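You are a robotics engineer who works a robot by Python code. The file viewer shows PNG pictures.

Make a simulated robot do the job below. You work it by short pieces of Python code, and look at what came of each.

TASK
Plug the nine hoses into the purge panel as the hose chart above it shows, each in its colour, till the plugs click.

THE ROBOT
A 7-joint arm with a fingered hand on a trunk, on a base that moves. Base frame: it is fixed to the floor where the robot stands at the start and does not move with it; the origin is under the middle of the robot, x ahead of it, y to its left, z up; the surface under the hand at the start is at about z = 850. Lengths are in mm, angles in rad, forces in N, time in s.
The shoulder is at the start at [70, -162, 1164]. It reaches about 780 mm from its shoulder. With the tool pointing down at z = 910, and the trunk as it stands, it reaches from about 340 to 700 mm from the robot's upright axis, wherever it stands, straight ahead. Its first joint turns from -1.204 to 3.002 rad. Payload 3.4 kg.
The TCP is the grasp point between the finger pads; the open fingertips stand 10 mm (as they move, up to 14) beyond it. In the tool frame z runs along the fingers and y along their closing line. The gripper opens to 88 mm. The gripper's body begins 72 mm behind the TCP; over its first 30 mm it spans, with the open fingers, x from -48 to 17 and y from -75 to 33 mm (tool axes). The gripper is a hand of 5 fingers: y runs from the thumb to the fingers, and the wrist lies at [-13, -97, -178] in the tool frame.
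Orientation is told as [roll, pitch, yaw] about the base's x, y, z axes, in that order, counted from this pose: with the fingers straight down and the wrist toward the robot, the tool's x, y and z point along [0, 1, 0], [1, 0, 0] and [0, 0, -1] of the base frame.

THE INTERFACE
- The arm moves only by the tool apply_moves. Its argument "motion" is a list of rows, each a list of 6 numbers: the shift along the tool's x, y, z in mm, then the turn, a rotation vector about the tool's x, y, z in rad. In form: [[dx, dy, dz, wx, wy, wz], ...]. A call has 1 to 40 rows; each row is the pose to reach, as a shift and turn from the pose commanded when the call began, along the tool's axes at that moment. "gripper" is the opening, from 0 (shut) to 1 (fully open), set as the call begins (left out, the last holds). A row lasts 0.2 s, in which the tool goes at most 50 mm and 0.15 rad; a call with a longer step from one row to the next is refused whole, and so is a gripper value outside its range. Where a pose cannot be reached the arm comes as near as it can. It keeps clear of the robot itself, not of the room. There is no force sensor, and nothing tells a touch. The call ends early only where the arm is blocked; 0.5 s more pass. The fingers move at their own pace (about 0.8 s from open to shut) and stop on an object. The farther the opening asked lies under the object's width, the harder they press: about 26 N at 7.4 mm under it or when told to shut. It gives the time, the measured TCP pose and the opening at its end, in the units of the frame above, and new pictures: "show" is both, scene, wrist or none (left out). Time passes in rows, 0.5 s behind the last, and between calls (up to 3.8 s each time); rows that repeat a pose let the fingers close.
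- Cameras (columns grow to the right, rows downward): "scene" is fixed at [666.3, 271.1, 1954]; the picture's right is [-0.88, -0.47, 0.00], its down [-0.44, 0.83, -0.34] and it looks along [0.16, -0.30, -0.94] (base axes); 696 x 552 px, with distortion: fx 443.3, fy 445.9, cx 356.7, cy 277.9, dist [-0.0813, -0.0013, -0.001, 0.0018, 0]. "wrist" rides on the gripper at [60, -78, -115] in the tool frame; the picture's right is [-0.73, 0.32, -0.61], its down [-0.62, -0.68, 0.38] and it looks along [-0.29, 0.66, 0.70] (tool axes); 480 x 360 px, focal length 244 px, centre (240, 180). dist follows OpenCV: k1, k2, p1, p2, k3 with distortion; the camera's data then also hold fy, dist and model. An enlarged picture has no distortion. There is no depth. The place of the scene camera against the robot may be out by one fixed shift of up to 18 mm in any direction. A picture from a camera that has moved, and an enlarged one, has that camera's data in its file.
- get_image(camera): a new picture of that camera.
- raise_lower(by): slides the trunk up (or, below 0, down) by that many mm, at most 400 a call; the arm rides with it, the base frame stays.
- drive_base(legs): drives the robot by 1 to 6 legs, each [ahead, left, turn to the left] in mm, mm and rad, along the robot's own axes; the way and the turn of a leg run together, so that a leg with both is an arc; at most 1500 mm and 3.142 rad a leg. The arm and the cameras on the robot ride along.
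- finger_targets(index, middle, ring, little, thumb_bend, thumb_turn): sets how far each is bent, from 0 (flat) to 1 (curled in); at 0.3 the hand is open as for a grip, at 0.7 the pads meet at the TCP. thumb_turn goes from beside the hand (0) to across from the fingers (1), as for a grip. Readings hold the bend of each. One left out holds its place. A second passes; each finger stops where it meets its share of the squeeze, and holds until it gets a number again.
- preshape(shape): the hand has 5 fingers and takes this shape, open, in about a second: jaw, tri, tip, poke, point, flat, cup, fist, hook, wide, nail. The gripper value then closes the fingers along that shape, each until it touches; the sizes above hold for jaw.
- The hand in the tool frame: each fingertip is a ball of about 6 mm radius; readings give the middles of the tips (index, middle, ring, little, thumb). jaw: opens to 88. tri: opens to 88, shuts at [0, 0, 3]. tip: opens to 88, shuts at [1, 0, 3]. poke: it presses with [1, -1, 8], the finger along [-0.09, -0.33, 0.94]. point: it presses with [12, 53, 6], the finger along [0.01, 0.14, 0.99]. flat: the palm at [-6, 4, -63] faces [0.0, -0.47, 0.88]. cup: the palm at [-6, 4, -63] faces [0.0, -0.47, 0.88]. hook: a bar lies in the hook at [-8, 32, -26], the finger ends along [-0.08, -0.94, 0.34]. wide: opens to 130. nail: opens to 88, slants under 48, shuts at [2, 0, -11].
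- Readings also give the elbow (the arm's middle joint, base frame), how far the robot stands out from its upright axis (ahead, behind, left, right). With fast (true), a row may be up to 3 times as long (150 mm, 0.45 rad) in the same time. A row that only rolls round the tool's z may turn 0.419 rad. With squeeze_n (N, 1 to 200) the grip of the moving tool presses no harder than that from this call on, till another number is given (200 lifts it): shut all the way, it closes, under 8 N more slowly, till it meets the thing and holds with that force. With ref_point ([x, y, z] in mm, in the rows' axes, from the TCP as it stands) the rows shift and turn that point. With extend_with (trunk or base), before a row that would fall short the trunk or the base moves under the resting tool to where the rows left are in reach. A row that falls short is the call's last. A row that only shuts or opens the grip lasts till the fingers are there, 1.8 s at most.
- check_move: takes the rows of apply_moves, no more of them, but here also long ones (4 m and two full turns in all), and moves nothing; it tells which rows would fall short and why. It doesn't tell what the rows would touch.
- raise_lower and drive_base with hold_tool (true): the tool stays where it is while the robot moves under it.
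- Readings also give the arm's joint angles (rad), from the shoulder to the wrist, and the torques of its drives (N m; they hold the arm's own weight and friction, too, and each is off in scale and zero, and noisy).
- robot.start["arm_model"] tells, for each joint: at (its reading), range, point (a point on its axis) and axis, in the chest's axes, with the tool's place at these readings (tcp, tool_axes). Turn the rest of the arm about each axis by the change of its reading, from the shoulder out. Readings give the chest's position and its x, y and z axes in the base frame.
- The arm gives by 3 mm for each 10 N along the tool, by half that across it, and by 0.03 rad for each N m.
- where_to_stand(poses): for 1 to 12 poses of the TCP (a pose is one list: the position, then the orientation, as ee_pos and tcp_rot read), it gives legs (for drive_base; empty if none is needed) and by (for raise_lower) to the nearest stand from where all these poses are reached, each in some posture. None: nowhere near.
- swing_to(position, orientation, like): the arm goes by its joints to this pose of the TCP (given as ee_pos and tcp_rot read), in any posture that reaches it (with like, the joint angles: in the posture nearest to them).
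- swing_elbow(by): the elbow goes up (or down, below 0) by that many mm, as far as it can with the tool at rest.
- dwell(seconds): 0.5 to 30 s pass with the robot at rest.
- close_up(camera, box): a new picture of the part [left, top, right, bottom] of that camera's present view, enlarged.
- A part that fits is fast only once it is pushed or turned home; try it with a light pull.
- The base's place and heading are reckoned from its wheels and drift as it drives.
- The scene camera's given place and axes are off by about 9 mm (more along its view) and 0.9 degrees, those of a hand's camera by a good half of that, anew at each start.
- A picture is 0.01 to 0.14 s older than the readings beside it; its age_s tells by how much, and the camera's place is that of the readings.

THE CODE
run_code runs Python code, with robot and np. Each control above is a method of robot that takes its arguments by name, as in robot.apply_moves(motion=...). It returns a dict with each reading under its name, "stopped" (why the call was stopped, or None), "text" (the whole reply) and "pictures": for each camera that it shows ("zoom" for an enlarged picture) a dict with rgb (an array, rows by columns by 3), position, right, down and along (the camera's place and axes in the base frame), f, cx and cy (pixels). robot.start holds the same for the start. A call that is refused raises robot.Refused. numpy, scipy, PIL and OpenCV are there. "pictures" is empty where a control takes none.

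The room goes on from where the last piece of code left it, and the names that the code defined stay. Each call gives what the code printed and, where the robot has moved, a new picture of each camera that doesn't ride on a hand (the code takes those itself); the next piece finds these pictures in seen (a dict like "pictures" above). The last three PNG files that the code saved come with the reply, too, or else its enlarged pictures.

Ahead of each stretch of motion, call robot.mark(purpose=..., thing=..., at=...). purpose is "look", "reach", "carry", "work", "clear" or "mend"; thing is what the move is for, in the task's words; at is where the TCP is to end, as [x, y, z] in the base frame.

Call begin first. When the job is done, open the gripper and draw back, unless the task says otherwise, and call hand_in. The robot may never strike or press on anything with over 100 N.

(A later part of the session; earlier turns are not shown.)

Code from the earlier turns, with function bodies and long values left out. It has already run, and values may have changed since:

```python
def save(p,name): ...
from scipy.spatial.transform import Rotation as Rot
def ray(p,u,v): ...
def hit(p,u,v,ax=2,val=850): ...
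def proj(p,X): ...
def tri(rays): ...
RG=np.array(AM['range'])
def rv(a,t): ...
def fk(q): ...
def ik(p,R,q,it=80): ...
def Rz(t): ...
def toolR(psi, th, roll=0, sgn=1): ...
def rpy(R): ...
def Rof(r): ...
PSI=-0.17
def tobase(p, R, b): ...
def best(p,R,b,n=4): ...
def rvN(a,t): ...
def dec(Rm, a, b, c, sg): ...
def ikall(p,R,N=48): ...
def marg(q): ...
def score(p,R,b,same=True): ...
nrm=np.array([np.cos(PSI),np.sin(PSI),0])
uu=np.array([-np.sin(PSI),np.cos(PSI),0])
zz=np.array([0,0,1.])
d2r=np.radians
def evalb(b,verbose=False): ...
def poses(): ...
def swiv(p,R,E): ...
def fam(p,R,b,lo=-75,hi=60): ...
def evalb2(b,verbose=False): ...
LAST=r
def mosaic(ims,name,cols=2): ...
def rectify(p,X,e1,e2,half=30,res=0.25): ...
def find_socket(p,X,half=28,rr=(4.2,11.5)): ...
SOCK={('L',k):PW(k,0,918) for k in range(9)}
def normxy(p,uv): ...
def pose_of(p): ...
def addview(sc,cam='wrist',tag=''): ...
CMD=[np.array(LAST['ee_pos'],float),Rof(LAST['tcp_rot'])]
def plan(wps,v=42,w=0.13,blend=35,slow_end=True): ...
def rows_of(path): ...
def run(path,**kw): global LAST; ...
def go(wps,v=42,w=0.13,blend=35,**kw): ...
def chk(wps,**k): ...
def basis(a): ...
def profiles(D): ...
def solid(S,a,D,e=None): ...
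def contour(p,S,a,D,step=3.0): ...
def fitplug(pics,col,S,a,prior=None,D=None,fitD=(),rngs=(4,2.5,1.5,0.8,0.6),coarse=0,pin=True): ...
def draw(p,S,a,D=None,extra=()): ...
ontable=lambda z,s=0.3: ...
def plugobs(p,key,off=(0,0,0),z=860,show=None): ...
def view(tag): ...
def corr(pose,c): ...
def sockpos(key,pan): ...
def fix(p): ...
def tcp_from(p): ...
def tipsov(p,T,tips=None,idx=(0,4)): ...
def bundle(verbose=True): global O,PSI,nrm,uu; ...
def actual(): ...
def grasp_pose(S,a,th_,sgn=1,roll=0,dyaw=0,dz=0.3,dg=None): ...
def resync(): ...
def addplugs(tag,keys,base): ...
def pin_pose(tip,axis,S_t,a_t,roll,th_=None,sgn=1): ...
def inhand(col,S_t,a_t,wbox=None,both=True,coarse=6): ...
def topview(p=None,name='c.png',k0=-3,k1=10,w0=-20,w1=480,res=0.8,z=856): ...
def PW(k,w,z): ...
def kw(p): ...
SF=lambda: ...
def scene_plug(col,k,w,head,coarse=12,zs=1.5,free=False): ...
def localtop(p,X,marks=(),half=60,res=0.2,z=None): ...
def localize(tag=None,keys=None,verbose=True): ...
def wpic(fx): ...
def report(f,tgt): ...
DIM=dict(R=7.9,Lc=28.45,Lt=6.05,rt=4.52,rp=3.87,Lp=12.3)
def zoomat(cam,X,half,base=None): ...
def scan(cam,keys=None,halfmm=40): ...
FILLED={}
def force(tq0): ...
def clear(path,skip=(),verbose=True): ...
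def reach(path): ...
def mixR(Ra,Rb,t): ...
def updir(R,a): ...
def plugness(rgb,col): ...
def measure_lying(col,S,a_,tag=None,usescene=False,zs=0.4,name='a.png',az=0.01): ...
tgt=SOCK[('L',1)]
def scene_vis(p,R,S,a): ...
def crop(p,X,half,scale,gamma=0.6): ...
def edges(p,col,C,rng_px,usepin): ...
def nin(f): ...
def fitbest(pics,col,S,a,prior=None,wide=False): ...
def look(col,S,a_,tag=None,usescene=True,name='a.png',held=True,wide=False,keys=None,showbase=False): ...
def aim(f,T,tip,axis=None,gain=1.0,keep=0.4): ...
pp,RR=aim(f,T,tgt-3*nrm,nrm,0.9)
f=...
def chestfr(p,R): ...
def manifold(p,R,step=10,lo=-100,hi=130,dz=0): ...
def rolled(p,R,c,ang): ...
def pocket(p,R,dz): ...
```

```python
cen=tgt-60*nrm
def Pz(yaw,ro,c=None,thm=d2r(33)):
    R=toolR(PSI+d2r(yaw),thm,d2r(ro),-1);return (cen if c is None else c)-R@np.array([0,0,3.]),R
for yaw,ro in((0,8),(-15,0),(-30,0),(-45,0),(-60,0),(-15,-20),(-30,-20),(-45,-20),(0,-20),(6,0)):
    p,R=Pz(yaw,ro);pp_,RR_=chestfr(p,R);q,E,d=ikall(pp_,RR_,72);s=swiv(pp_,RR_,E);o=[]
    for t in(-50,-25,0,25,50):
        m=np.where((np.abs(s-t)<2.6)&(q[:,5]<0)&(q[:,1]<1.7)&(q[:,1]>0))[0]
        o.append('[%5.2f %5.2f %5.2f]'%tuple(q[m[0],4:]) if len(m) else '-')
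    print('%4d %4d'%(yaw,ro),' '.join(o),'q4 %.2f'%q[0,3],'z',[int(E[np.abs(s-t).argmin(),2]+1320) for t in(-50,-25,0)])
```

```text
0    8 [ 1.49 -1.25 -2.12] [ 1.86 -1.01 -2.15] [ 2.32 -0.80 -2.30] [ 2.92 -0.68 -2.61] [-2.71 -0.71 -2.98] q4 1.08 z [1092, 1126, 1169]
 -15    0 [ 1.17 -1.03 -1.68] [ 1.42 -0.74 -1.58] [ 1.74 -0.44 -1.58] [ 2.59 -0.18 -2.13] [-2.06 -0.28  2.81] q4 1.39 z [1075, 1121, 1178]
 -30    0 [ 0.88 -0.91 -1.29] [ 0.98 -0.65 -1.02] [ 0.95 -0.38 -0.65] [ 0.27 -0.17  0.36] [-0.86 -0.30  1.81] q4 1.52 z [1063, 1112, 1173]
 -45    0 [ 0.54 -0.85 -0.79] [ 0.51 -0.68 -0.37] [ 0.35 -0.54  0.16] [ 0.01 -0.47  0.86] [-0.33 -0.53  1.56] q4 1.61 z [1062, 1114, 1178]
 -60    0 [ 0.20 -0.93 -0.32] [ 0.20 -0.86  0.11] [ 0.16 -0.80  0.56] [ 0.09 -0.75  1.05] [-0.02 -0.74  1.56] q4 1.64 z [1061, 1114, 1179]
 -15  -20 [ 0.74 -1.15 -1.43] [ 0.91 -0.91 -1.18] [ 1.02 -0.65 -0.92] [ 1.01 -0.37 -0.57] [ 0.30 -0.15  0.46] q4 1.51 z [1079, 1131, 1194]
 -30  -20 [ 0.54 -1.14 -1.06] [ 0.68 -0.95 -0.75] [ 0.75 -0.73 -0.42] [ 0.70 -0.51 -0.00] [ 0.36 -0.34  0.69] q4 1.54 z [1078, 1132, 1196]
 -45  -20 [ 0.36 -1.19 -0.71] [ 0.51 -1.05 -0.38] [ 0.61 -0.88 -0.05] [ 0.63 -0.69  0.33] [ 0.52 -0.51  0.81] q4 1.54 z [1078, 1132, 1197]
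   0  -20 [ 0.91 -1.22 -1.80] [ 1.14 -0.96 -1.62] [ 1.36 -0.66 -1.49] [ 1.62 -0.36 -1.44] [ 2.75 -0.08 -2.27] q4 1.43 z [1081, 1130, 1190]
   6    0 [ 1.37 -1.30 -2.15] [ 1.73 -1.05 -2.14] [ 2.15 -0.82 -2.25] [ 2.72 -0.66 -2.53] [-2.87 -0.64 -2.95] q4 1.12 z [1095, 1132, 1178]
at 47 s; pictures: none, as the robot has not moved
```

```python
robot.mark(purpose='mend',thing='arm posture for the red plug at HOOD OUT',at=cen.round().tolist())
p,R=Pz(-35,-5,cen+[0,0,5],d2r(36));path=plan([(p,R)]);clear(path)
if reach(path):
    r=run(path)
    print(LAST['elbow'])
    r=robot.swing_elbow(by=float(1105-LAST['elbow'][2]));LAST=r;print(r['text'])
    pp,RR=pin_pose(tgt-12*nrm,nrm,f['St'],f['at'],d2r(0),f['theta'],-1)
    path=plan([(pp,RR)]);clear(path);reach(path+[(pp+d*nrm,RR) for d in(12,24,36)])
```

```text
7 rows {'panel': (42.7, 6, 'iTip'), 'table': (64.0, 0, 'tIP'), 'plugs': (26.1, 6, 'iPIP', ('L', 2))}
every row is in reach
t 48.8 pos [851.3, -197.9, 917.4] err [0.41 0.62 0.44] [-0.002, -0.002, 0.001] gap 6.0 q [1.26, 1.4, -2.17, 1.61, -0.22, -0.4, 1.13] chest z 1319.5 stopped None
[577.2, -264.6, 1280.8]
clock: 51.3
ee_pos: [851.0, -197.7, 917.9]
tcp_rot: [-0.631, 0.087, 0.789]
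finger_gap: 5.7
shape: tip
bend: [0.64, 1.0, 1.0, 1.0, 0.67, 1.0]
fingertips: [[0.0, 10.9, 3.5], [-6.8, -2.0, -49.4], [-20.1, -3.5, -54.7], [-30.8, -4.3, -59.1], [-0.1, -10.2, 2.9]]
joint angles: [-0.283, 1.161, -0.145, 1.611, 0.504, -0.49, -0.119]
joint torques: [3.1, 11.79, 5.16, 2.63, -0.24, 0.28, 0.11]
elbow: [503.5, -272.4, 1187.1]
out of reach, approached as far as the arm can: row 1
trunk travel left (down, up): [-807.0, 133.0]
robot x, y, heading: [283.5, 116.6, 0.357]
stands out: [442.0, 261.0, 261.0, 521.0]
chest position: [288.4, 119.1, 1320.5]
chest axes: [[0.9354, 0.3536, 0.0002], [-0.3536, 0.9354, 0.0025], [0.0007, -0.0024, 1.0]]
7 rows {'panel': (31.8, 6, 'little'), 'table': (66.8, 6, 'iDIP'), 'plugs': (26.1, 0, 'iDIP', ('L', 2))}
every row is in reach
at 51 s; pictures: scene
```

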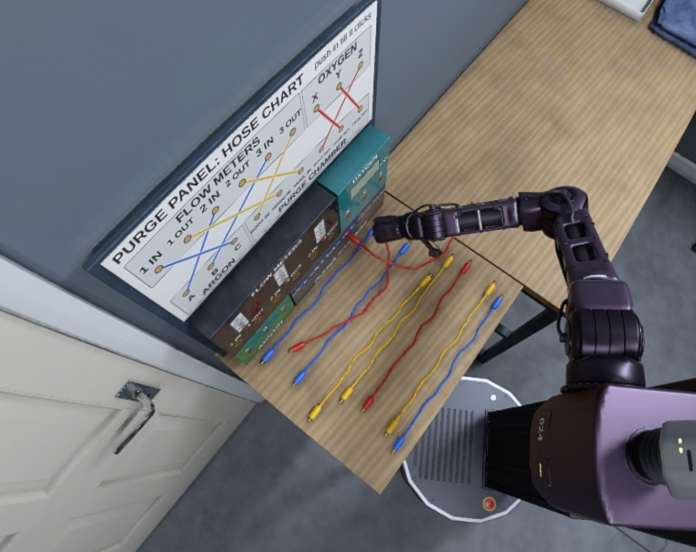

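```python
robot.mark(purpose='carry',thing='red hose plug to HOOD OUT',at=(pp+24*nrm).round().tolist())
pm,Rm=Pz(-12,-12,cen+6*nrm+[0,0,2],d2r(35))
path=plan([(pm,Rm),(pp,RR)],blend=15)
if reach(path+[(pp+d*nrm,RR) for d in(12,24,36)]):
    r=run(path);f,T,fx=look('r',f,None,'w13');report(f,tgt);print(LAST['joint torques'],LAST['elbow'])
```

```text
every row is in reach
t 53.5 pos [863.2, -201.9, 913.5] err [0.26 0.54 1.38] [0.0, 0.0, 0.005] gap 5.7 q [0.05, 1.18, -0.39, 1.06, 2.35, -0.76, -2.33] chest z 1320.5 stopped None
sockets 10 d [ 0.89 -0.12 -0.13 -1.17  3.01  1.32] rms 0.02 T-CMD [ 1.82 -0.23  0.38] [-0.001, -0.001, 0.002]
S [ 888.02 -205.01  919.34] ['115/290', '31/82'] R 7.91 | tool a [-0.98 -0.03  0.17] theta 9.9 dg 24.1 tips beyond axis 0.5 gap 5.7 sd [0.26 0.15 0.21 0.65 0.86]
tip from socket: left 1.87 up 14.55 depth -12.30 | axis left 3.3 up 22.1 deg
[3.61, 14.94, 4.35, 1.64, 0.37, -0.03, 0.08] [539.1, -254.2, 1195.1]
at 61 s; pictures: scene, a.png
```

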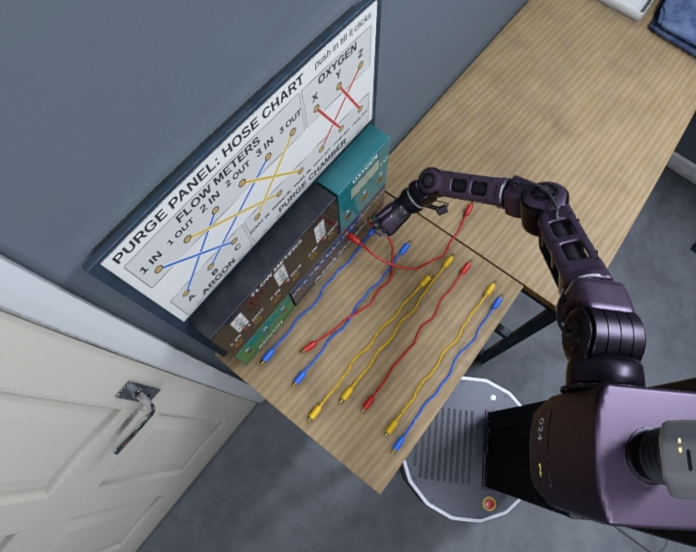

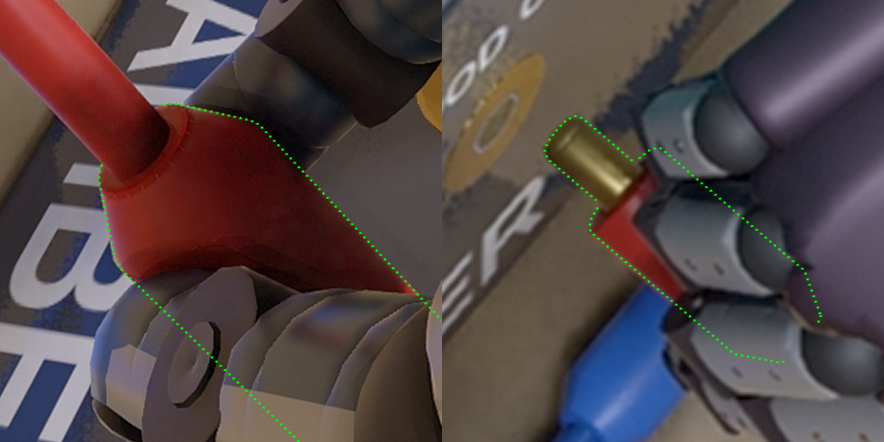

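```python
robot.mark(purpose='work',thing='red hose plug into HOOD OUT',at=(tgt-27*nrm).round().tolist())
ax=np.cos(d2r(20))*nrm+np.sin(d2r(20))*zz
pp,RR=aim(f,T,tgt-3.0*ax+[0,0,0.2],ax,1.0)
clear([(pp,RR),(pp+6*ax,RR)])
r=go([(pp,RR)],v=8,gripper=0.0,squeeze_n=26)
f,T,fx=look('r',f,None);report(f,tgt)
def mouth(f,tgt):
    t=(tgt-f['tip'])@nrm/(f['a']@nrm);d=f['tip']+t*f['a']-tgt;print('axis meets face at left %.2f up %.2f, %.1f mm to go'%(d@uu,d[2],t));return d
mouth(f,tgt);TQ0=np.array(LAST['joint torques'])
```

```text
2 rows {'panel': (13.3, 1, 'little'), 'table': (54.2, 0, 'iDIP'), 'plugs': (25.1, 0, 'iDIP', ('L', 2))}
t 61.8 pos [872.6, -202.3, 900.2] err [-0.23  1.59  1.56] [-0.004, 0.003, 0.002] gap 5.5 q [0.17, 1.12, -0.44, 0.94, 2.29, -0.81, -2.27] chest z 1320.1 stopped None
sockets 11 d [ 0.45  0.06 -0.11  0.42  1.71 -0.2 ] rms 0.01 T-CMD [0.81 0.51 0.73] [-0.002, 0.001, 0.005]
S [ 895.97 -209.35  903.91] ['113/298', '31/81'] R 7.86 | tool a [-0.97 -0.13  0.2 ] theta 11.6 dg 23.5 tips beyond axis 1.2 gap 5.5 sd [0.24 0.15 0.19 0.73 0.81]
tip from socket: left -2.94 up -1.84 depth -3.41 | axis left -5.6 up 17.7 deg
axis meets face at left -3.29 up -0.73, 3.6 mm to go
at 62 s; pictures: scene, a.png
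```

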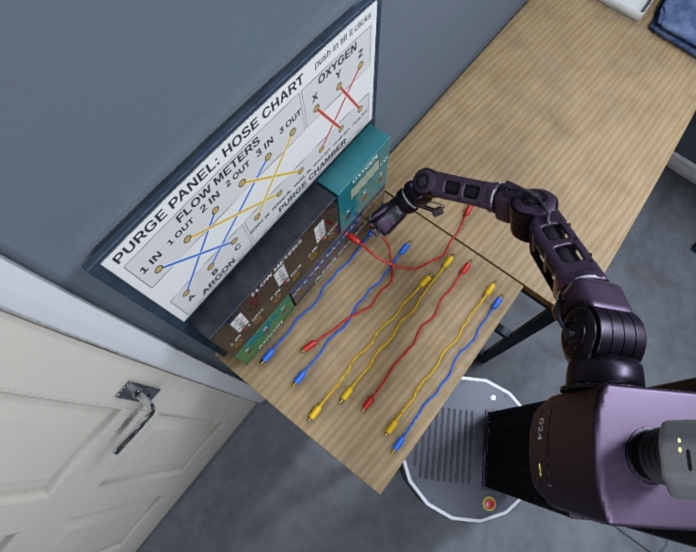

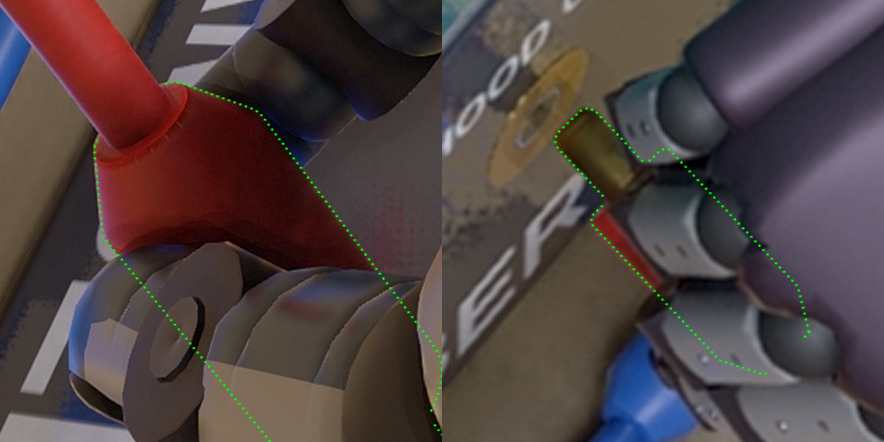

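```python
ax=np.cos(d2r(17))*(Rz(d2r(-2))@nrm)+np.sin(d2r(17))*zz
pp,RR=aim(f,T,tgt-2.5*ax+[0,0,0.2],ax,1.0,keep=0.7)
r=run([(pp-1*ax,RR),(pp,RR),(pp+2.5*ax,RR),(pp+6*ax,RR)])
f,T,fx=look('r',f,None);report(f,tgt);mouth(f,tgt);print(force(TQ0))
```

```text
t 63.2 pos [878.2, -202.4, 903.0] err [-1.35  1.92  0.49] [-0.003, -0.003, 0.005] gap 5.4 q [0.28, 1.09, -0.48, 0.84, 2.23, -0.92, -2.3] chest z 1320.3 stopped None
sockets 11 d [ 1.04  0.15  1.16 -0.54  1.27  0.6 ] rms 0.02 T-CMD [ 0.22  1.44 -0.21] [-0.001, -0.004, 0.005]
S [ 902.02 -207.76  905.95] ['107/298', '24/81'] R 7.83 | tool a [-0.97 -0.14  0.22] theta 12.7 dg 23.8 tips beyond axis 0.7 gap 5.4 sd [0.29 0.2  0.26 0.94 1.07]
tip from socket: left 0.25 up -0.17 depth 2.43 | axis left -2.8 up 15.9 deg
axis meets face at left 0.38 up -0.88, -2.5 mm to go
[ 5.19  0.66 -1.63]
at 63 s; pictures: scene, a.png
```

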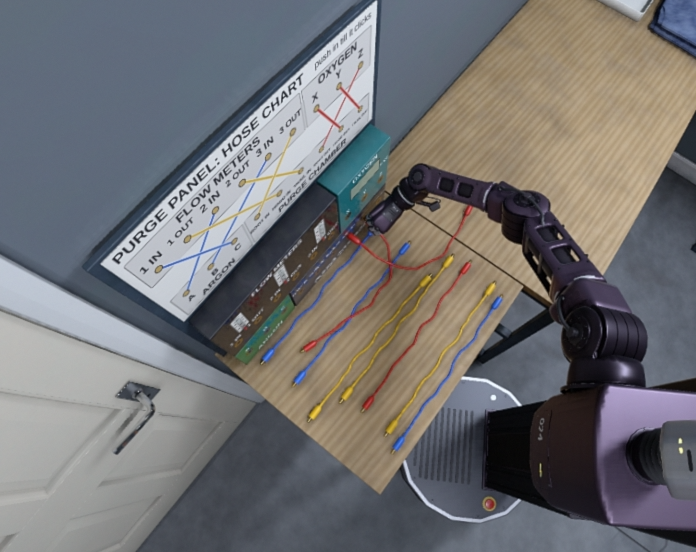

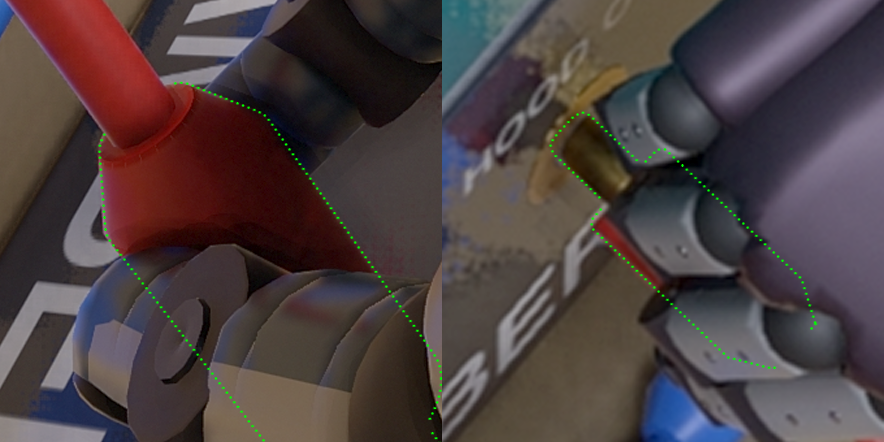

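```python
def lever(f,T,depth,dth,sgn,n=4,over=1.0):
    """bring the pinch point onto the socket's axis at the given tip depth, leaning the hand back by dth"""
    c_t=f['St']-f['dg']*f['at'];c0=CMD[0]+CMD[1]@c_t;ca=T[0]+T[1]@c_t
    goal=tgt+(depth-DIM['Lp']-f['dg'])*nrm;d=goal-ca;lat=d-nrm*(d@nrm);d=d+lat*(over-1)
    out=[]
    for s in np.arange(1,n+1)/n:
        Rn=CMD[1]@rv(np.array([0,1.,0]),sgn*dth*s);out.append((c0+d*s-Rn@c_t,Rn))
    return out
path=lever(f,T,7.5,d2r(8),-1,n=5,over=1.05);clear(path);
if reach(path+[(path[-1][0]+18*nrm,path[-1][1])]):
    r=run(path);f,T,fx=look('r',tgt-7*nrm,nrm);report(f,tgt);mouth(f,tgt);print(force(TQ0),LAST['joint torques'])
```

```text
5 rows {'panel': (12.3, 0, 'little'), 'table': (59.7, 0, 'iDIP'), 'plugs': (25.8, 0, 'iDIP', ('L', 2))}
every row is in reach
t 64.9 pos [882.1, -205.4, 912.8] err [-0.22  1.62 -0.42] [0.0, -0.001, -0.001] gap 4.4 q [0.11, 1.12, -0.35, 0.96, 2.32, -0.8, -2.41] chest z 1320.4 stopped None
sockets 11 d [ 1.05  0.52  0.48 -0.02  0.56 -0.08] rms 0.01 T-CMD [0.72 1.03 0.25] [-0.0, -0.002, -0.001]
S [ 906.52 -209.2   909.94] ['84/251', '24/79'] R 7.90 | tool a [-0.79 -0.13  0.6 ] theta 37.3 dg 23.2 tips beyond axis -0.6 gap 4.4 sd [0.41 0.27 0.26 1.08 0.87]
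tip from socket: left -0.25 up 0.31 depth 7.61 | axis left -2.1 up -0.4 deg
axis meets face at left 0.04 up 0.36, -7.6 mm to go
[-6.91 -1.99  9.26] [4.09, 16.28, 5.96, 1.65, 0.75, 0.76, -0.07]
at 65 s; pictures: scene, a.png
```

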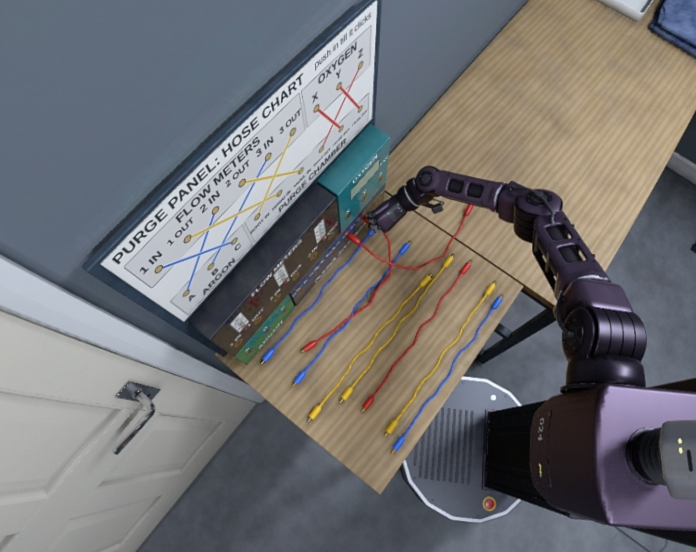

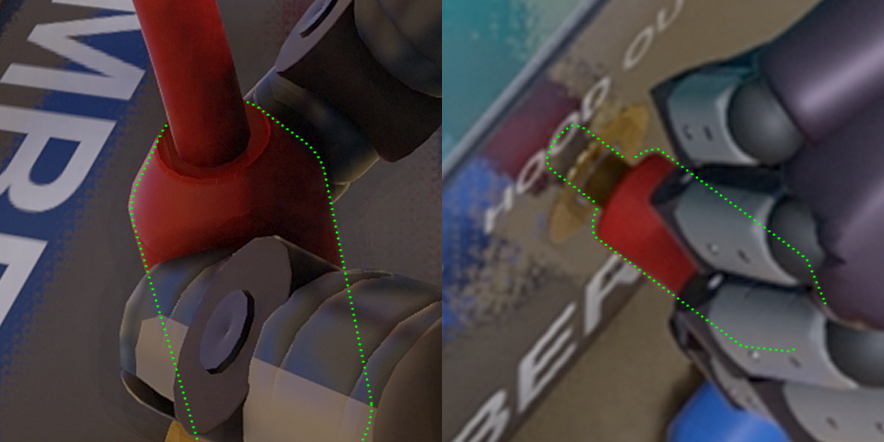

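```python
p0=CMD[0].copy();TQ0=np.array(LAST['joint torques'])
r=run([(p0+d*nrm-0.4*uu,CMD[1]) for d in(3.5,7,10.5)])
f,T,fx=look('r',tgt-1*nrm,nrm);report(f,tgt);print(force(TQ0),LAST['joint torques'])
```

```text
t 66.2 pos [890.2, -207.2, 913.1] err [-2.39  2.02 -0.12] [0.003, 0.006, 0.003] gap 4.0 q [0.19, 1.09, -0.38, 0.88, 2.28, -0.85, -2.42] chest z 1320.4 stopped None
sockets 11 d [ 0.36 -0.46  0.58 -0.48  2.2   0.35] rms 0.02 T-CMD [-2.43  2.02 -0.1 ] [0.002, 0.003, 0.005]
S [ 911.54 -209.95  909.54] ['84/251', '21/79'] R 7.90 | tool a [-0.79 -0.12  0.6 ] theta 37.0 dg 21.9 tips beyond axis -0.7 gap 4.0 sd [0.34 0.26 0.22 0.89 0.71]
tip from socket: left 0.05 up -0.11 depth 12.68 | axis left -1.4 up -0.5 deg
[12.71  1.82 -5.74] [6.87, 15.83, 6.95, 1.55, 1.01, 2.06, -0.19]
at 66 s; pictures: scene, a.png
```

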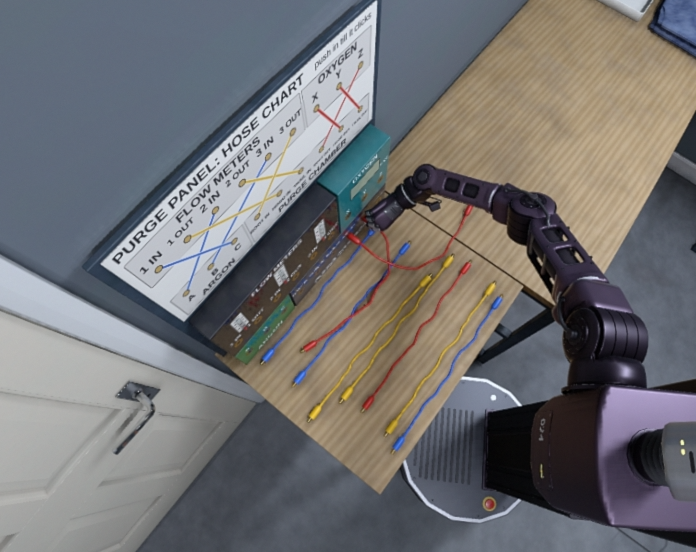

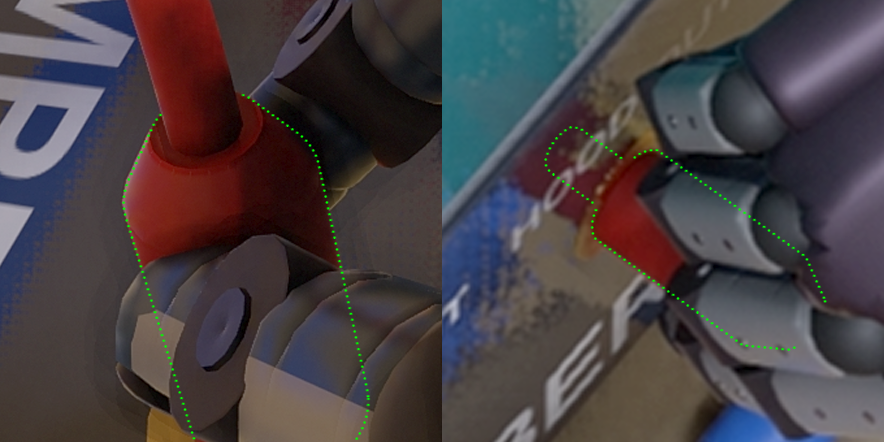

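```python
robot.mark(purpose='work',thing='light pull on the red plug in HOOD OUT',at=(CMD[0]-9*nrm).round().tolist())
p0=CMD[0].copy()
r=run([(p0-d*nrm,CMD[1]) for d in(5,9.5)])
f,T,fx=look('r',tgt,nrm);report(f,tgt);print(force(TQ0),LAST['joint torques'])
def seated(key,col,show=True):
    X=SOCK[key];p=fix(zoomat('scene',X-15*nrm,58,SF()))
    g=fitplug([p],col,X-0.5*nrm,nrm,lambda S,a:np.r_[(S-X)@uu/0.3,(S-X)[2]/0.1,a[2]/0.02],rngs=(2,1.5,1,0.8),pin=False)
    rear=g['S']-34.5*g['a'];print(key,col,'shoulder gap %.2f'%(-(g['S']-X)@nrm),'yaw %.1f'%np.degrees(g['a']@uu),g['info'])
    return draw(crop(p,X-15*nrm,70,3,0.75),g['S'],g['a'])
mosaic([seated(('L',2),'r'),seated(('L',1),'r')],'b.png');topview(k0=-6)
```

```text
t 67.1 pos [886.0, -206.7, 913.4] err [2.77 0.89 0.18] [0.0, -0.002, -0.006] gap 3.9 q [0.12, 1.11, -0.35, 0.95, 2.31, -0.8, -2.41] chest z 1320.9 stopped None
sockets 11 d [ 1.35  0.84 -0.2   0.32  1.23 -0.41] rms 0.02 T-CMD [ 4.11  0.96 -0.88] [0.001, -0.002, -0.004]
S [ 911.58 -210.14  909.59] ['81/246', '27/79'] R 7.92 | tool a [-0.79 -0.11  0.6 ] theta 37.5 dg 23.2 tips beyond axis -0.4 gap 3.9 sd [0.31 0.2  0.21 0.68 0.62]
tip from socket: left -0.07 up -0.08 depth 12.76 | axis left -1.1 up -0.6 deg
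[-4.32  4.29 -3.29] [2.63, 12.78, 3.05, 3.06, 0.6, -1.57, 0.18]
('L', 2) r shoulder gap 0.68 yaw -1.4 ['58/81']
('L', 1) r shoulder gap -0.51 yaw -1.7 ['20/79']
at 67 s; pictures: scene, a.png, b.png, c.png
```

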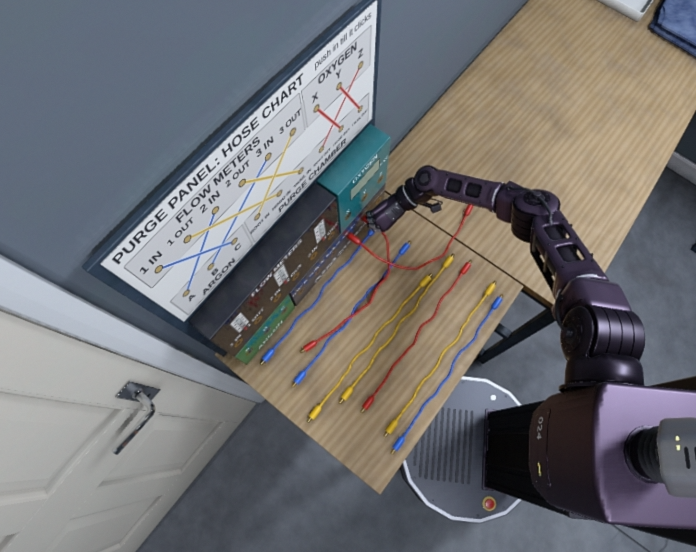

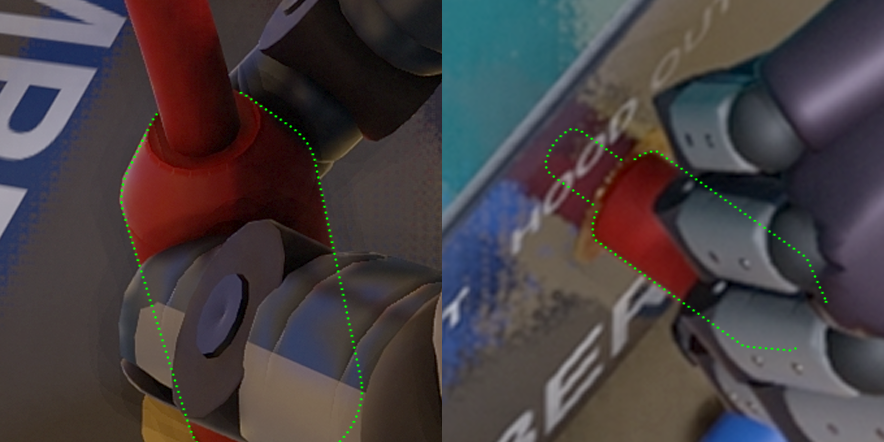

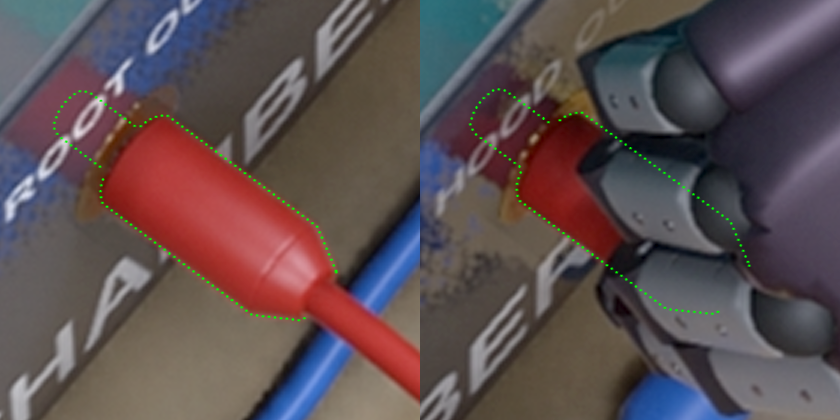

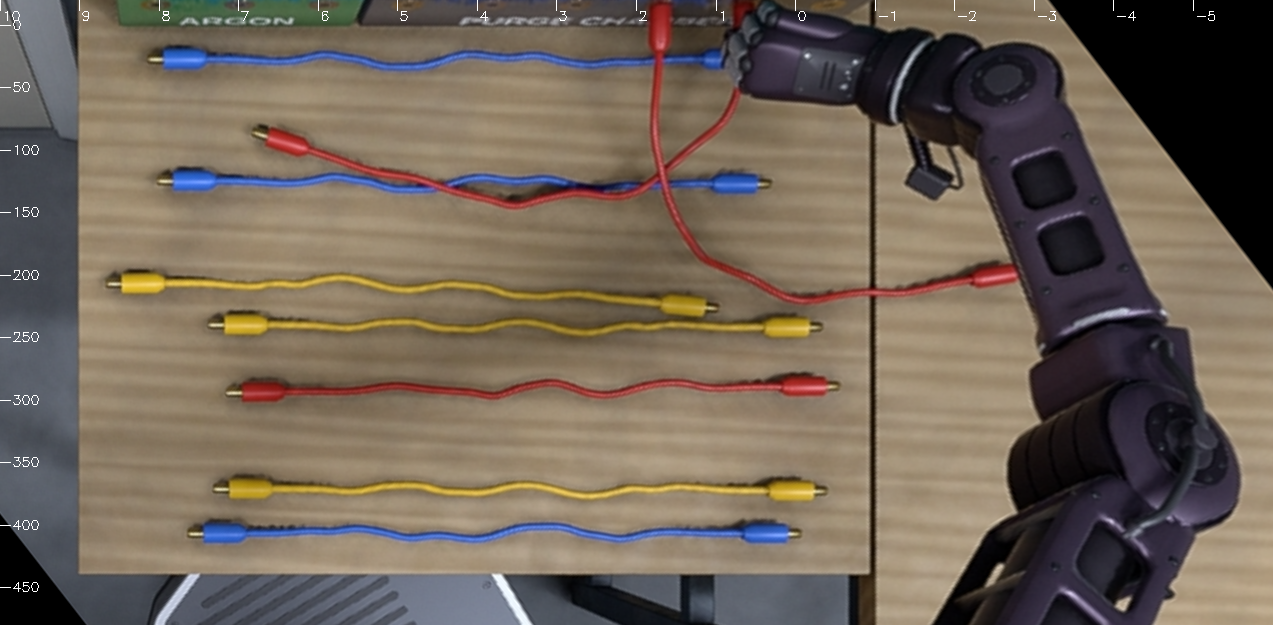

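```python
FILLED[('L',1)]='r'
c_t=f['St']-f['dg']*f['at'];pN=T[0].copy()-0.5*nrm;R0_=CMD[1].copy();ud=updir(R0_,nrm)
tgt=SOCK[('L',2)]
R2=rv(nrm,d2r(0))@Rz(d2r(-4))@R0_
p2=tgt-23.5*nrm-R2@np.array([0,-0.5,3.0])-[0.5,0.8,0]
robot.mark(purpose='clear',thing='red plug in HOOD OUT',at=(pN+26*ud).round().tolist())
r=run([(pN,R0_),(pN+3*ud,R0_),(pN+18*ud-3*nrm,R0_)],gripper=0.32)
robot.mark(purpose='reach',thing='red plug in ROOT OUT',at=p2.round().tolist())
path=plan([(pN+30*ud-6*nrm+10*uu,R0_),(p2+30*ud-4*nrm-4*uu,R2),(p2,R2)],v=26,blend=12);clear(path)
if reach(path):
    r=run(path)
    fx,T=localize();print('pinch vs axis',(lambda d:(d@nrm,d@uu,d[2]))(T[0]+T[1]@np.array([0,-0.5,3.0])-tgt))
    mosaic([fx(robot.close_up(camera='wrist',box=[180,175,300,265])['pictures']['zoom']),crop(fix(zoomat('scene',tgt,58,SF())),tgt-20*nrm,90,2,0.8)],'a.png')
```

```text
t 68.2 pos [882.6, -204.9, 929.7] err [-1.05  2.49 -0.59] [0.001, 0.0, -0.001] gap 27.6 q [0.07, 1.17, -0.32, 1.03, 2.32, -0.78, -2.36] chest z 1319.8 stopped None
6 rows {'panel': (12.5, 5, 'little'), 'table': (66.1, 5, 'iDIP'), 'plugs': (2.6, 5, 'iTip', ('L', 2))}
every row is in reach
t 69.9 pos [895.7, -141.8, 912.0] err [-1.03  1.38  0.06] [-0.001, 0.002, -0.0] gap 27.8 q [0.16, 1.13, -0.5, 1.2, 2.18, -0.52, -2.12] chest z 1319.9 stopped None
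sockets 10 d [ 1.55  0.39  0.03  0.56  0.71 -1.06] rms 0.03 T-CMD [-0.45  1.4  -0.65] [0.002, 0.001, 0.001]
pinch vs axis (np.float64(-24.537258571140125), np.float64(0.4385682912103701), np.float64(-0.6537989978420455))
at 70 s; pictures: scene, a.png
```

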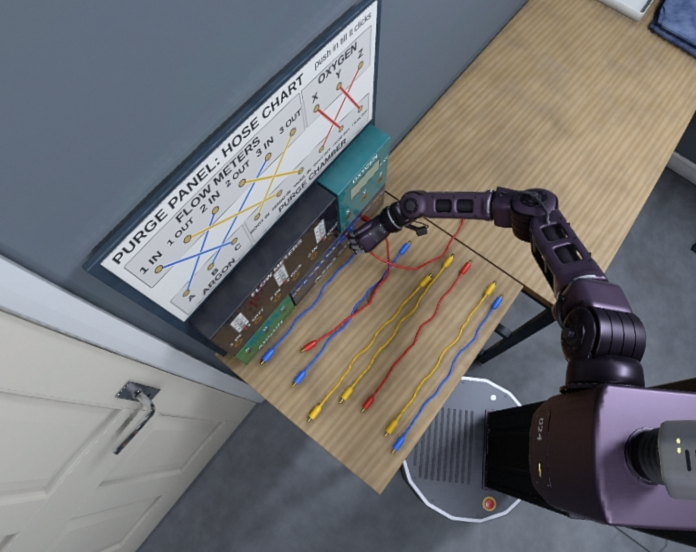

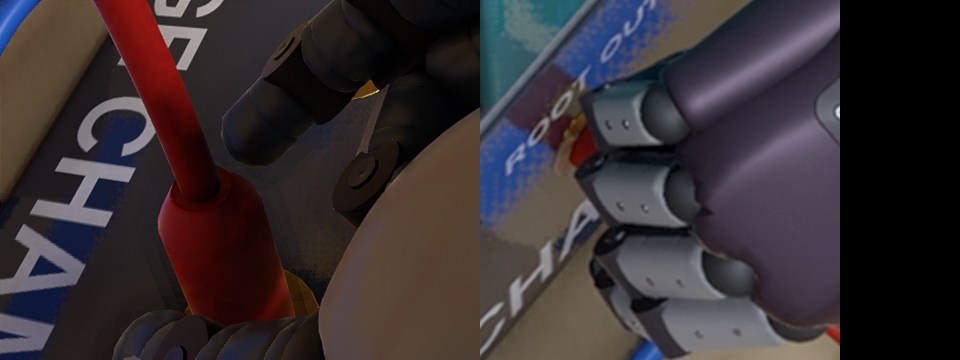

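```python
robot.mark(purpose='work',thing='press the red plug in ROOT OUT home',at=(CMD[0]+3*nrm).round().tolist())
r=run([(CMD[0]+[0,0,0.5],CMD[1])],gripper=0.0,squeeze_n=26)
TQ0=np.array(LAST['joint torques']);p0=CMD[0].copy()
r=run([(p0+d*nrm,CMD[1]) for d in(4,8)])
def depth_held(col,tgt):
    fx,T=localize(verbose=False);base=wpic(fx);minus=(T[1].T@nrm)[0]<0
    pw=fx(zoomat('wrist',tgt-(24 if minus else 12)*nrm,42 if minus else 50,base));ps=fix(zoomat('scene',tgt-12*nrm,58,SF()))
    pr=lambda S,a:np.r_[(S-tgt)@uu/0.15,(S-tgt)[2]/0.15,a@uu/0.02,a[2]/0.02]
    g=max([fitplug([pw,ps],col,tgt-d*nrm,nrm,pr,rngs=(2,1.5,1,0.7,0.5),pin=False) for d in(0,2,5)],key=nin)
    print('gap %.2f'%(-(g['S']-tgt)@nrm),g['info'],'lag (in,left,up)',np.array([(CMD[0]-T[0])@v for v in(nrm,uu,zz)]),'F',force(TQ0))
    mosaic([draw(crop(pw,tgt-(24 if minus else 12)*nrm,170,1.2,0.7),g['S'],g['a']),draw(crop(ps,tgt-12*nrm,68,3,0.75),g['S'],g['a'])],'a.png')
    return g,T
g,T=depth_held('r',tgt)
```

```text
t 71.9 pos [896.5, -142.1, 912.6] err [-0.23  1.08  0.16] [-0.001, 0.002, -0.002] gap 10.7 q [0.16, 1.13, -0.5, 1.2, 2.17, -0.52, -2.11] chest z 1319.9 stopped None
t 72.8 pos [899.2, -141.0, 913.5] err [-5.41  3.55  1.06] [0.0, 0.007, 0.007] gap 11.1 q [0.2, 1.12, -0.51, 1.16, 2.16, -0.56, -2.12] chest z 1318.7 stopped None
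gap 0.99 ['87/243', '2/81'] lag (in,left,up) [ 5.21 -2.39 -0.09] F [13.02 -3.15 -3.59]
at 73 s; pictures: scene, a.png
```

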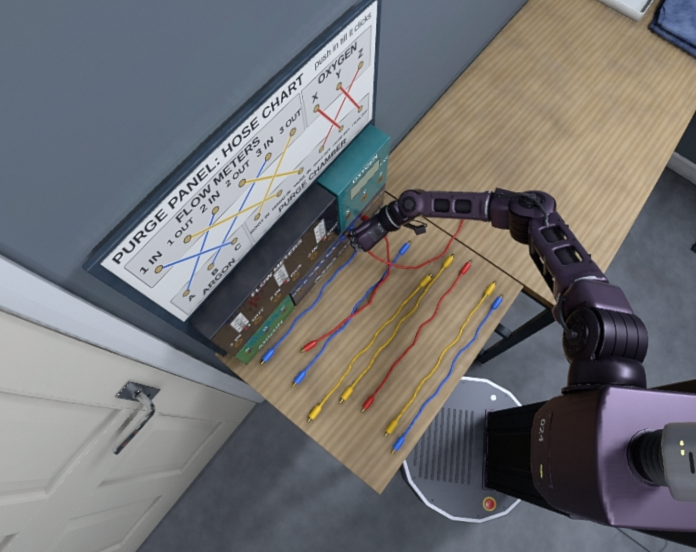

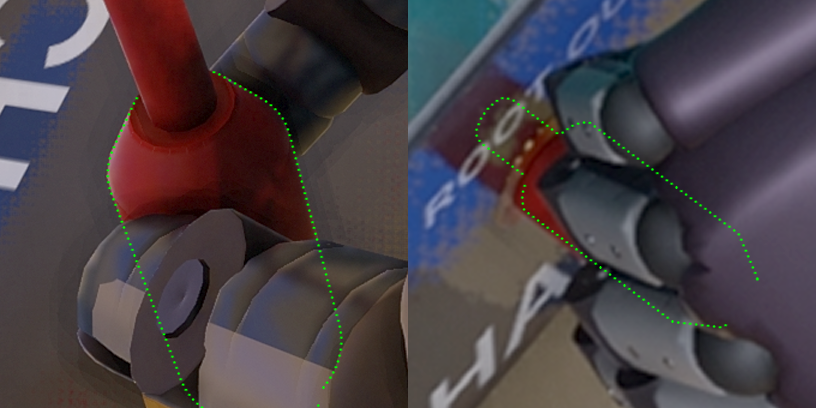

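```python
robot.mark(purpose='work',thing='light pull on the red plug in ROOT OUT',at=(p0-4*nrm).round().tolist())
r=run([(p0+1*nrm,CMD[1]),(p0-4.5*nrm,CMD[1])])
print(force(TQ0))
R0_=CMD[1].copy();ud=updir(R0_,nrm)
robot.mark(purpose='clear',thing='red plug in ROOT OUT',at=(p0+40*ud-40*nrm).round().tolist())
r=run([(p0-1*nrm,R0_),(p0+3*ud-1*nrm,R0_),(p0+18*ud-6*nrm,R0_),(p0+38*ud-26*nrm,R0_),(p0+52*ud-55*nrm,Rz(d2r(-7))@R0_)],gripper=0.32)
mosaic([seated(('L',2),'r'),seated(('L',1),'r')],'b.png');topview(k0=-6)
```

```text
t 73.7 pos [896.5, -141.1, 912.2] err [ 4.2   1.3  -0.24] [0.002, 0.001, -0.001] gap 10.8 q [0.14, 1.14, -0.49, 1.22, 2.17, -0.51, -2.1] chest z 1318.8 stopped None
[-10.56  -2.35   2.3 ]
t 75.1 pos [837.9, -134.1, 966.5] err [-4.43  0.91  2.08] [-0.002, -0.0, 0.001] gap 31.1 q [-0.36, 1.51, -0.33, 1.72, 2.36, -0.05, -1.92] chest z 1318.2 stopped None
('L', 2) r shoulder gap -0.50 yaw -0.9 ['59/81']
('L', 1) r shoulder gap -0.71 yaw -2.5 ['59/79']
at 75 s; pictures: scene, b.png, c.png
```

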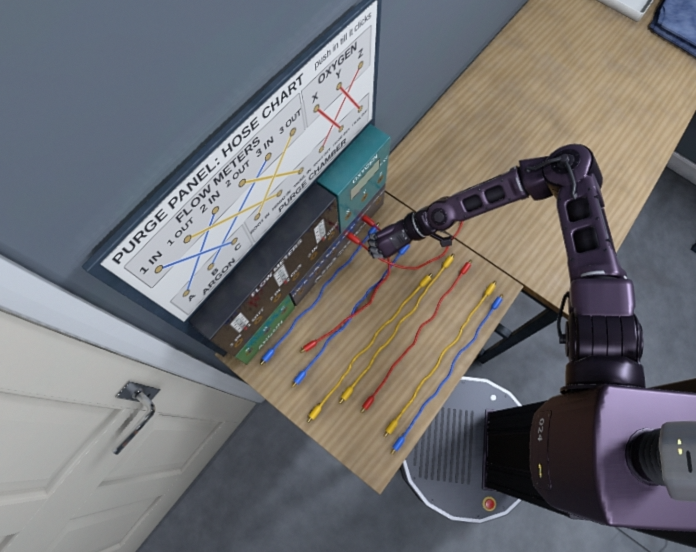

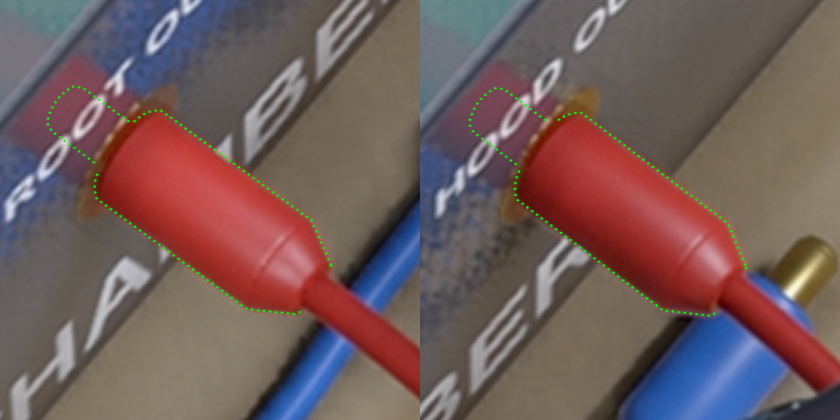

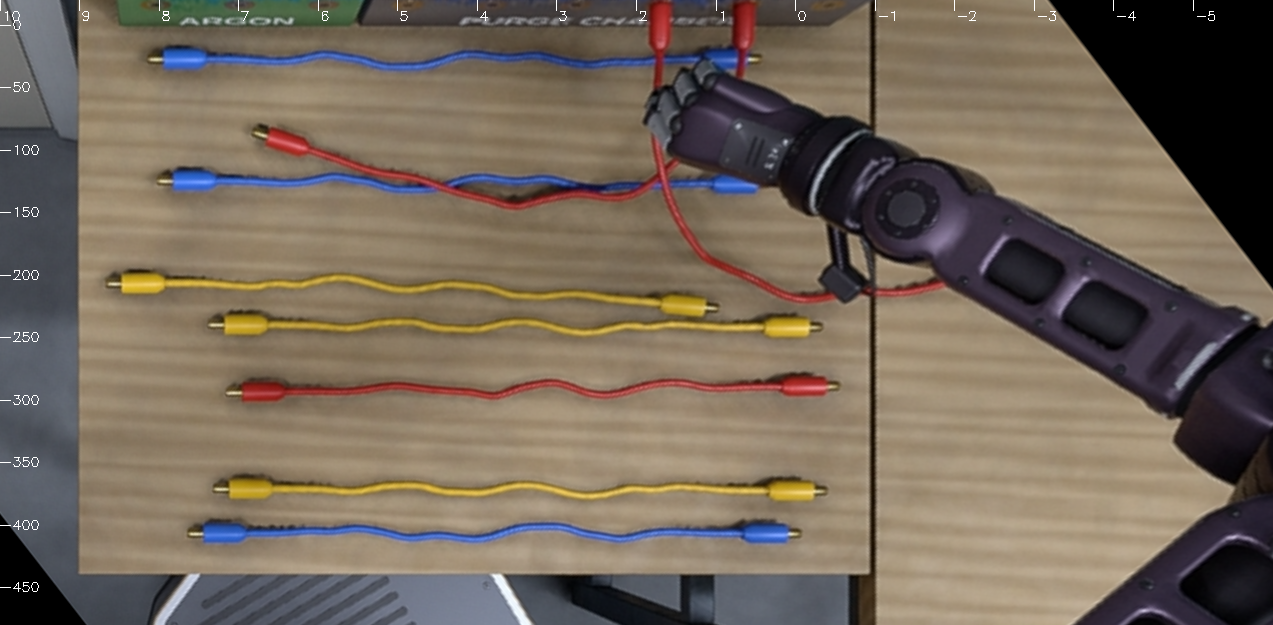

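```python
def emu(path,every=3,q=None,verbose=True):
    q=np.array(LAST['joint angles']) if q is None else q.copy();p0,R0e=CMD;out=[];half=(RG[:,1]-RG[:,0])/2
    for i,(p,R) in enumerate(path):
        for s in np.arange(1,7)/6:
            pt,Rt2=chestfr(p0+(p-p0)*s,mixR(R0e,R,s))
            for it in range(3):
                x,Rx,P,A=fk(q);e=np.r_[(pt-x)/300,Rot.from_matrix(Rt2@Rx.T).as_rotvec()];J=np.r_[np.cross(A,x-P).T/300,A.T]
                w=np.clip(np.minimum(q-RG[:,0],RG[:,1]-q)/0.3,0.03,1);Jw=J*w
                q=np.clip(q+w*(Jw.T@np.linalg.solve(Jw@Jw.T+2e-4*np.eye(6),e)),RG[:,0],RG[:,1])
        p0,R0e=p,R;x,Rx,P,A=fk(q);err=np.linalg.norm(x-pt)
        if verbose and(i%every==every-1 or i==len(path)-1):print('  row',i+1,q,'err %.1f'%err,'swivel %.0f'%swiv(pt,Rt2,P[3:4])[0])
    return q
fs,ps=scene_plug('r',7.0,291.5,90,coarse=6,zs=0.2)
S,a_=fs['S'],fs['a']*[1,1,0];THP=d2r(44)
gp,gR=grasp_pose(S,a_,THP,1,dz=0)
Rm=toolR(PSI-d2r(30),d2r(25),d2r(-22),-1)
wps=[(PW(2.6,135,985),Rm),(gp+[25,-45,85],mixR(Rm,gR,0.85)),(gp+[0,0,24],gR)]
path=plan(wps,blend=30);clear(path);reach(path);emu(path);clear([(gp-[0,0,2],gR)])
```

```text
r S [687.76 214.29 857.44] kw [  6.97 292.91] head 90.5 [ 0.16  0.99 -0.  ] ['86/91']
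20 rows {'panel': (70.7, 0, 'little'), 'table': (29.5, 19, 'little'), 'plugs': (53.2, 0, 'iTip', ('L', 2))}
every row is in reach
  row 3 [ 0.33  1.5  -0.9   1.92  0.73 -0.52 -0.06] err 0.0 swivel 20
  row 6 [ 0.46  1.34 -0.85  2.02  0.8  -1.08  0.1 ] err 0.0 swivel 4
  row 9 [ 0.39  1.29 -0.8   2.09  0.76 -1.02  0.5 ] err 0.0 swivel 1
  row 12 [ 0.25  1.2  -0.73  2.16  0.59 -0.95  0.93] err 0.0 swivel -3
  row 15 [ 0.07  1.01 -0.64  2.21  0.31 -0.93  1.33] err 0.0 swivel -14
  row 18 [-0.13  0.68 -0.56  2.13 -0.06 -0.85  1.6 ] err 0.0 swivel -38
  row 20 [-0.22  0.48 -0.53  1.98 -0.26 -0.7   1.7 ] err 0.0 swivel -55
1 rows {'panel': (253.7, 0, 'iPIP'), 'table': (3.5, 0, 'little'), 'plugs': (292.7, 0, 'palmL', ('L', 2))}
at 75 s; pictures: scene, 587_zoom.png
```

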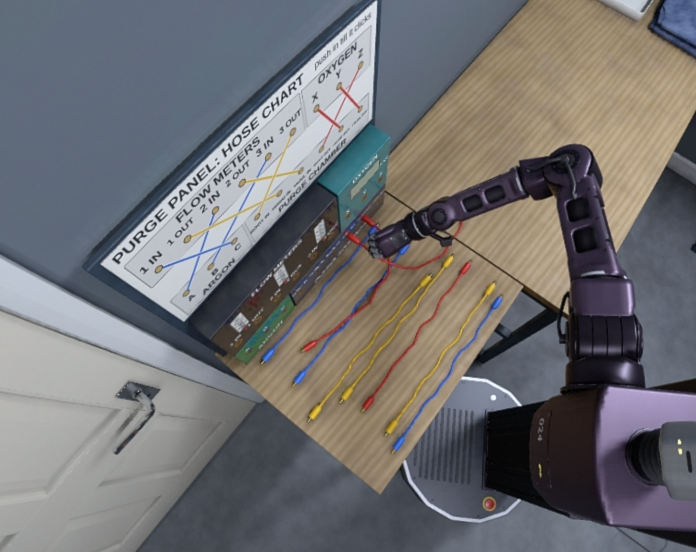

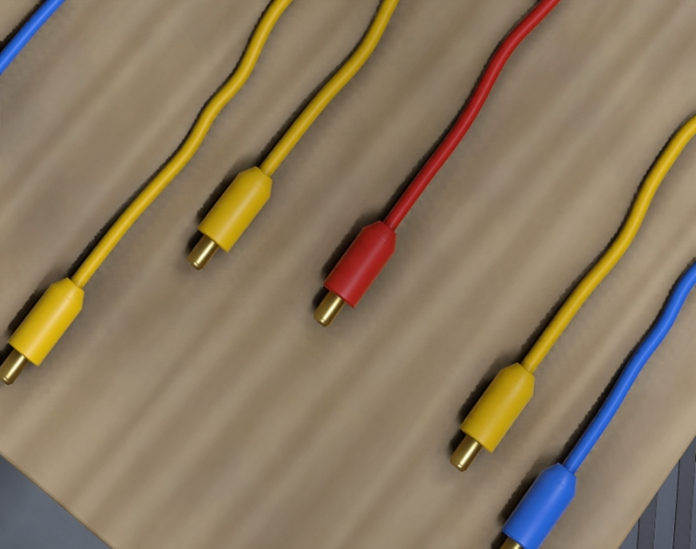

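```python
THP=d2r(41);gp,gR=grasp_pose(S,a_,THP,1,dz=0)
robot.mark(purpose='reach',thing='left plug of the outer red hose',at=gp.round().tolist())
wps=[(PW(2.6,135,985),Rm),(gp+[25,-45,85],mixR(Rm,gR,0.85)),(gp+[0,0,24],gR)]
r=go(wps,blend=30)
f,T,fx=measure_lying('r',S,a_,'w14',usescene=True)
```

```text
t 80.9 pos [685.0, 191.2, 885.4] err [0.4  0.95 1.4 ] [-0.002, -0.001, 0.005] gap 31.1 q [-0.32, 0.2, -0.26, 2.0, -0.05, -0.73, 1.16] chest z 1319.7 stopped None
sockets 5 d [-0.01 -0.63 -0.67  0.82  1.67  0.44] rms 0.01 T-CMD [ 1.6  -0.46 -0.06] [-0.003, -0.003, 0.005]
lying S [687.52 214.24 856.72] moved [-0.23 -0.05 -0.71] a [0.157, 0.988, 0.008] ['178/259', '86/92'] [0.1  0.09 0.21 0.   0.01 0.05]
at 81 s; pictures: scene, a.png
```

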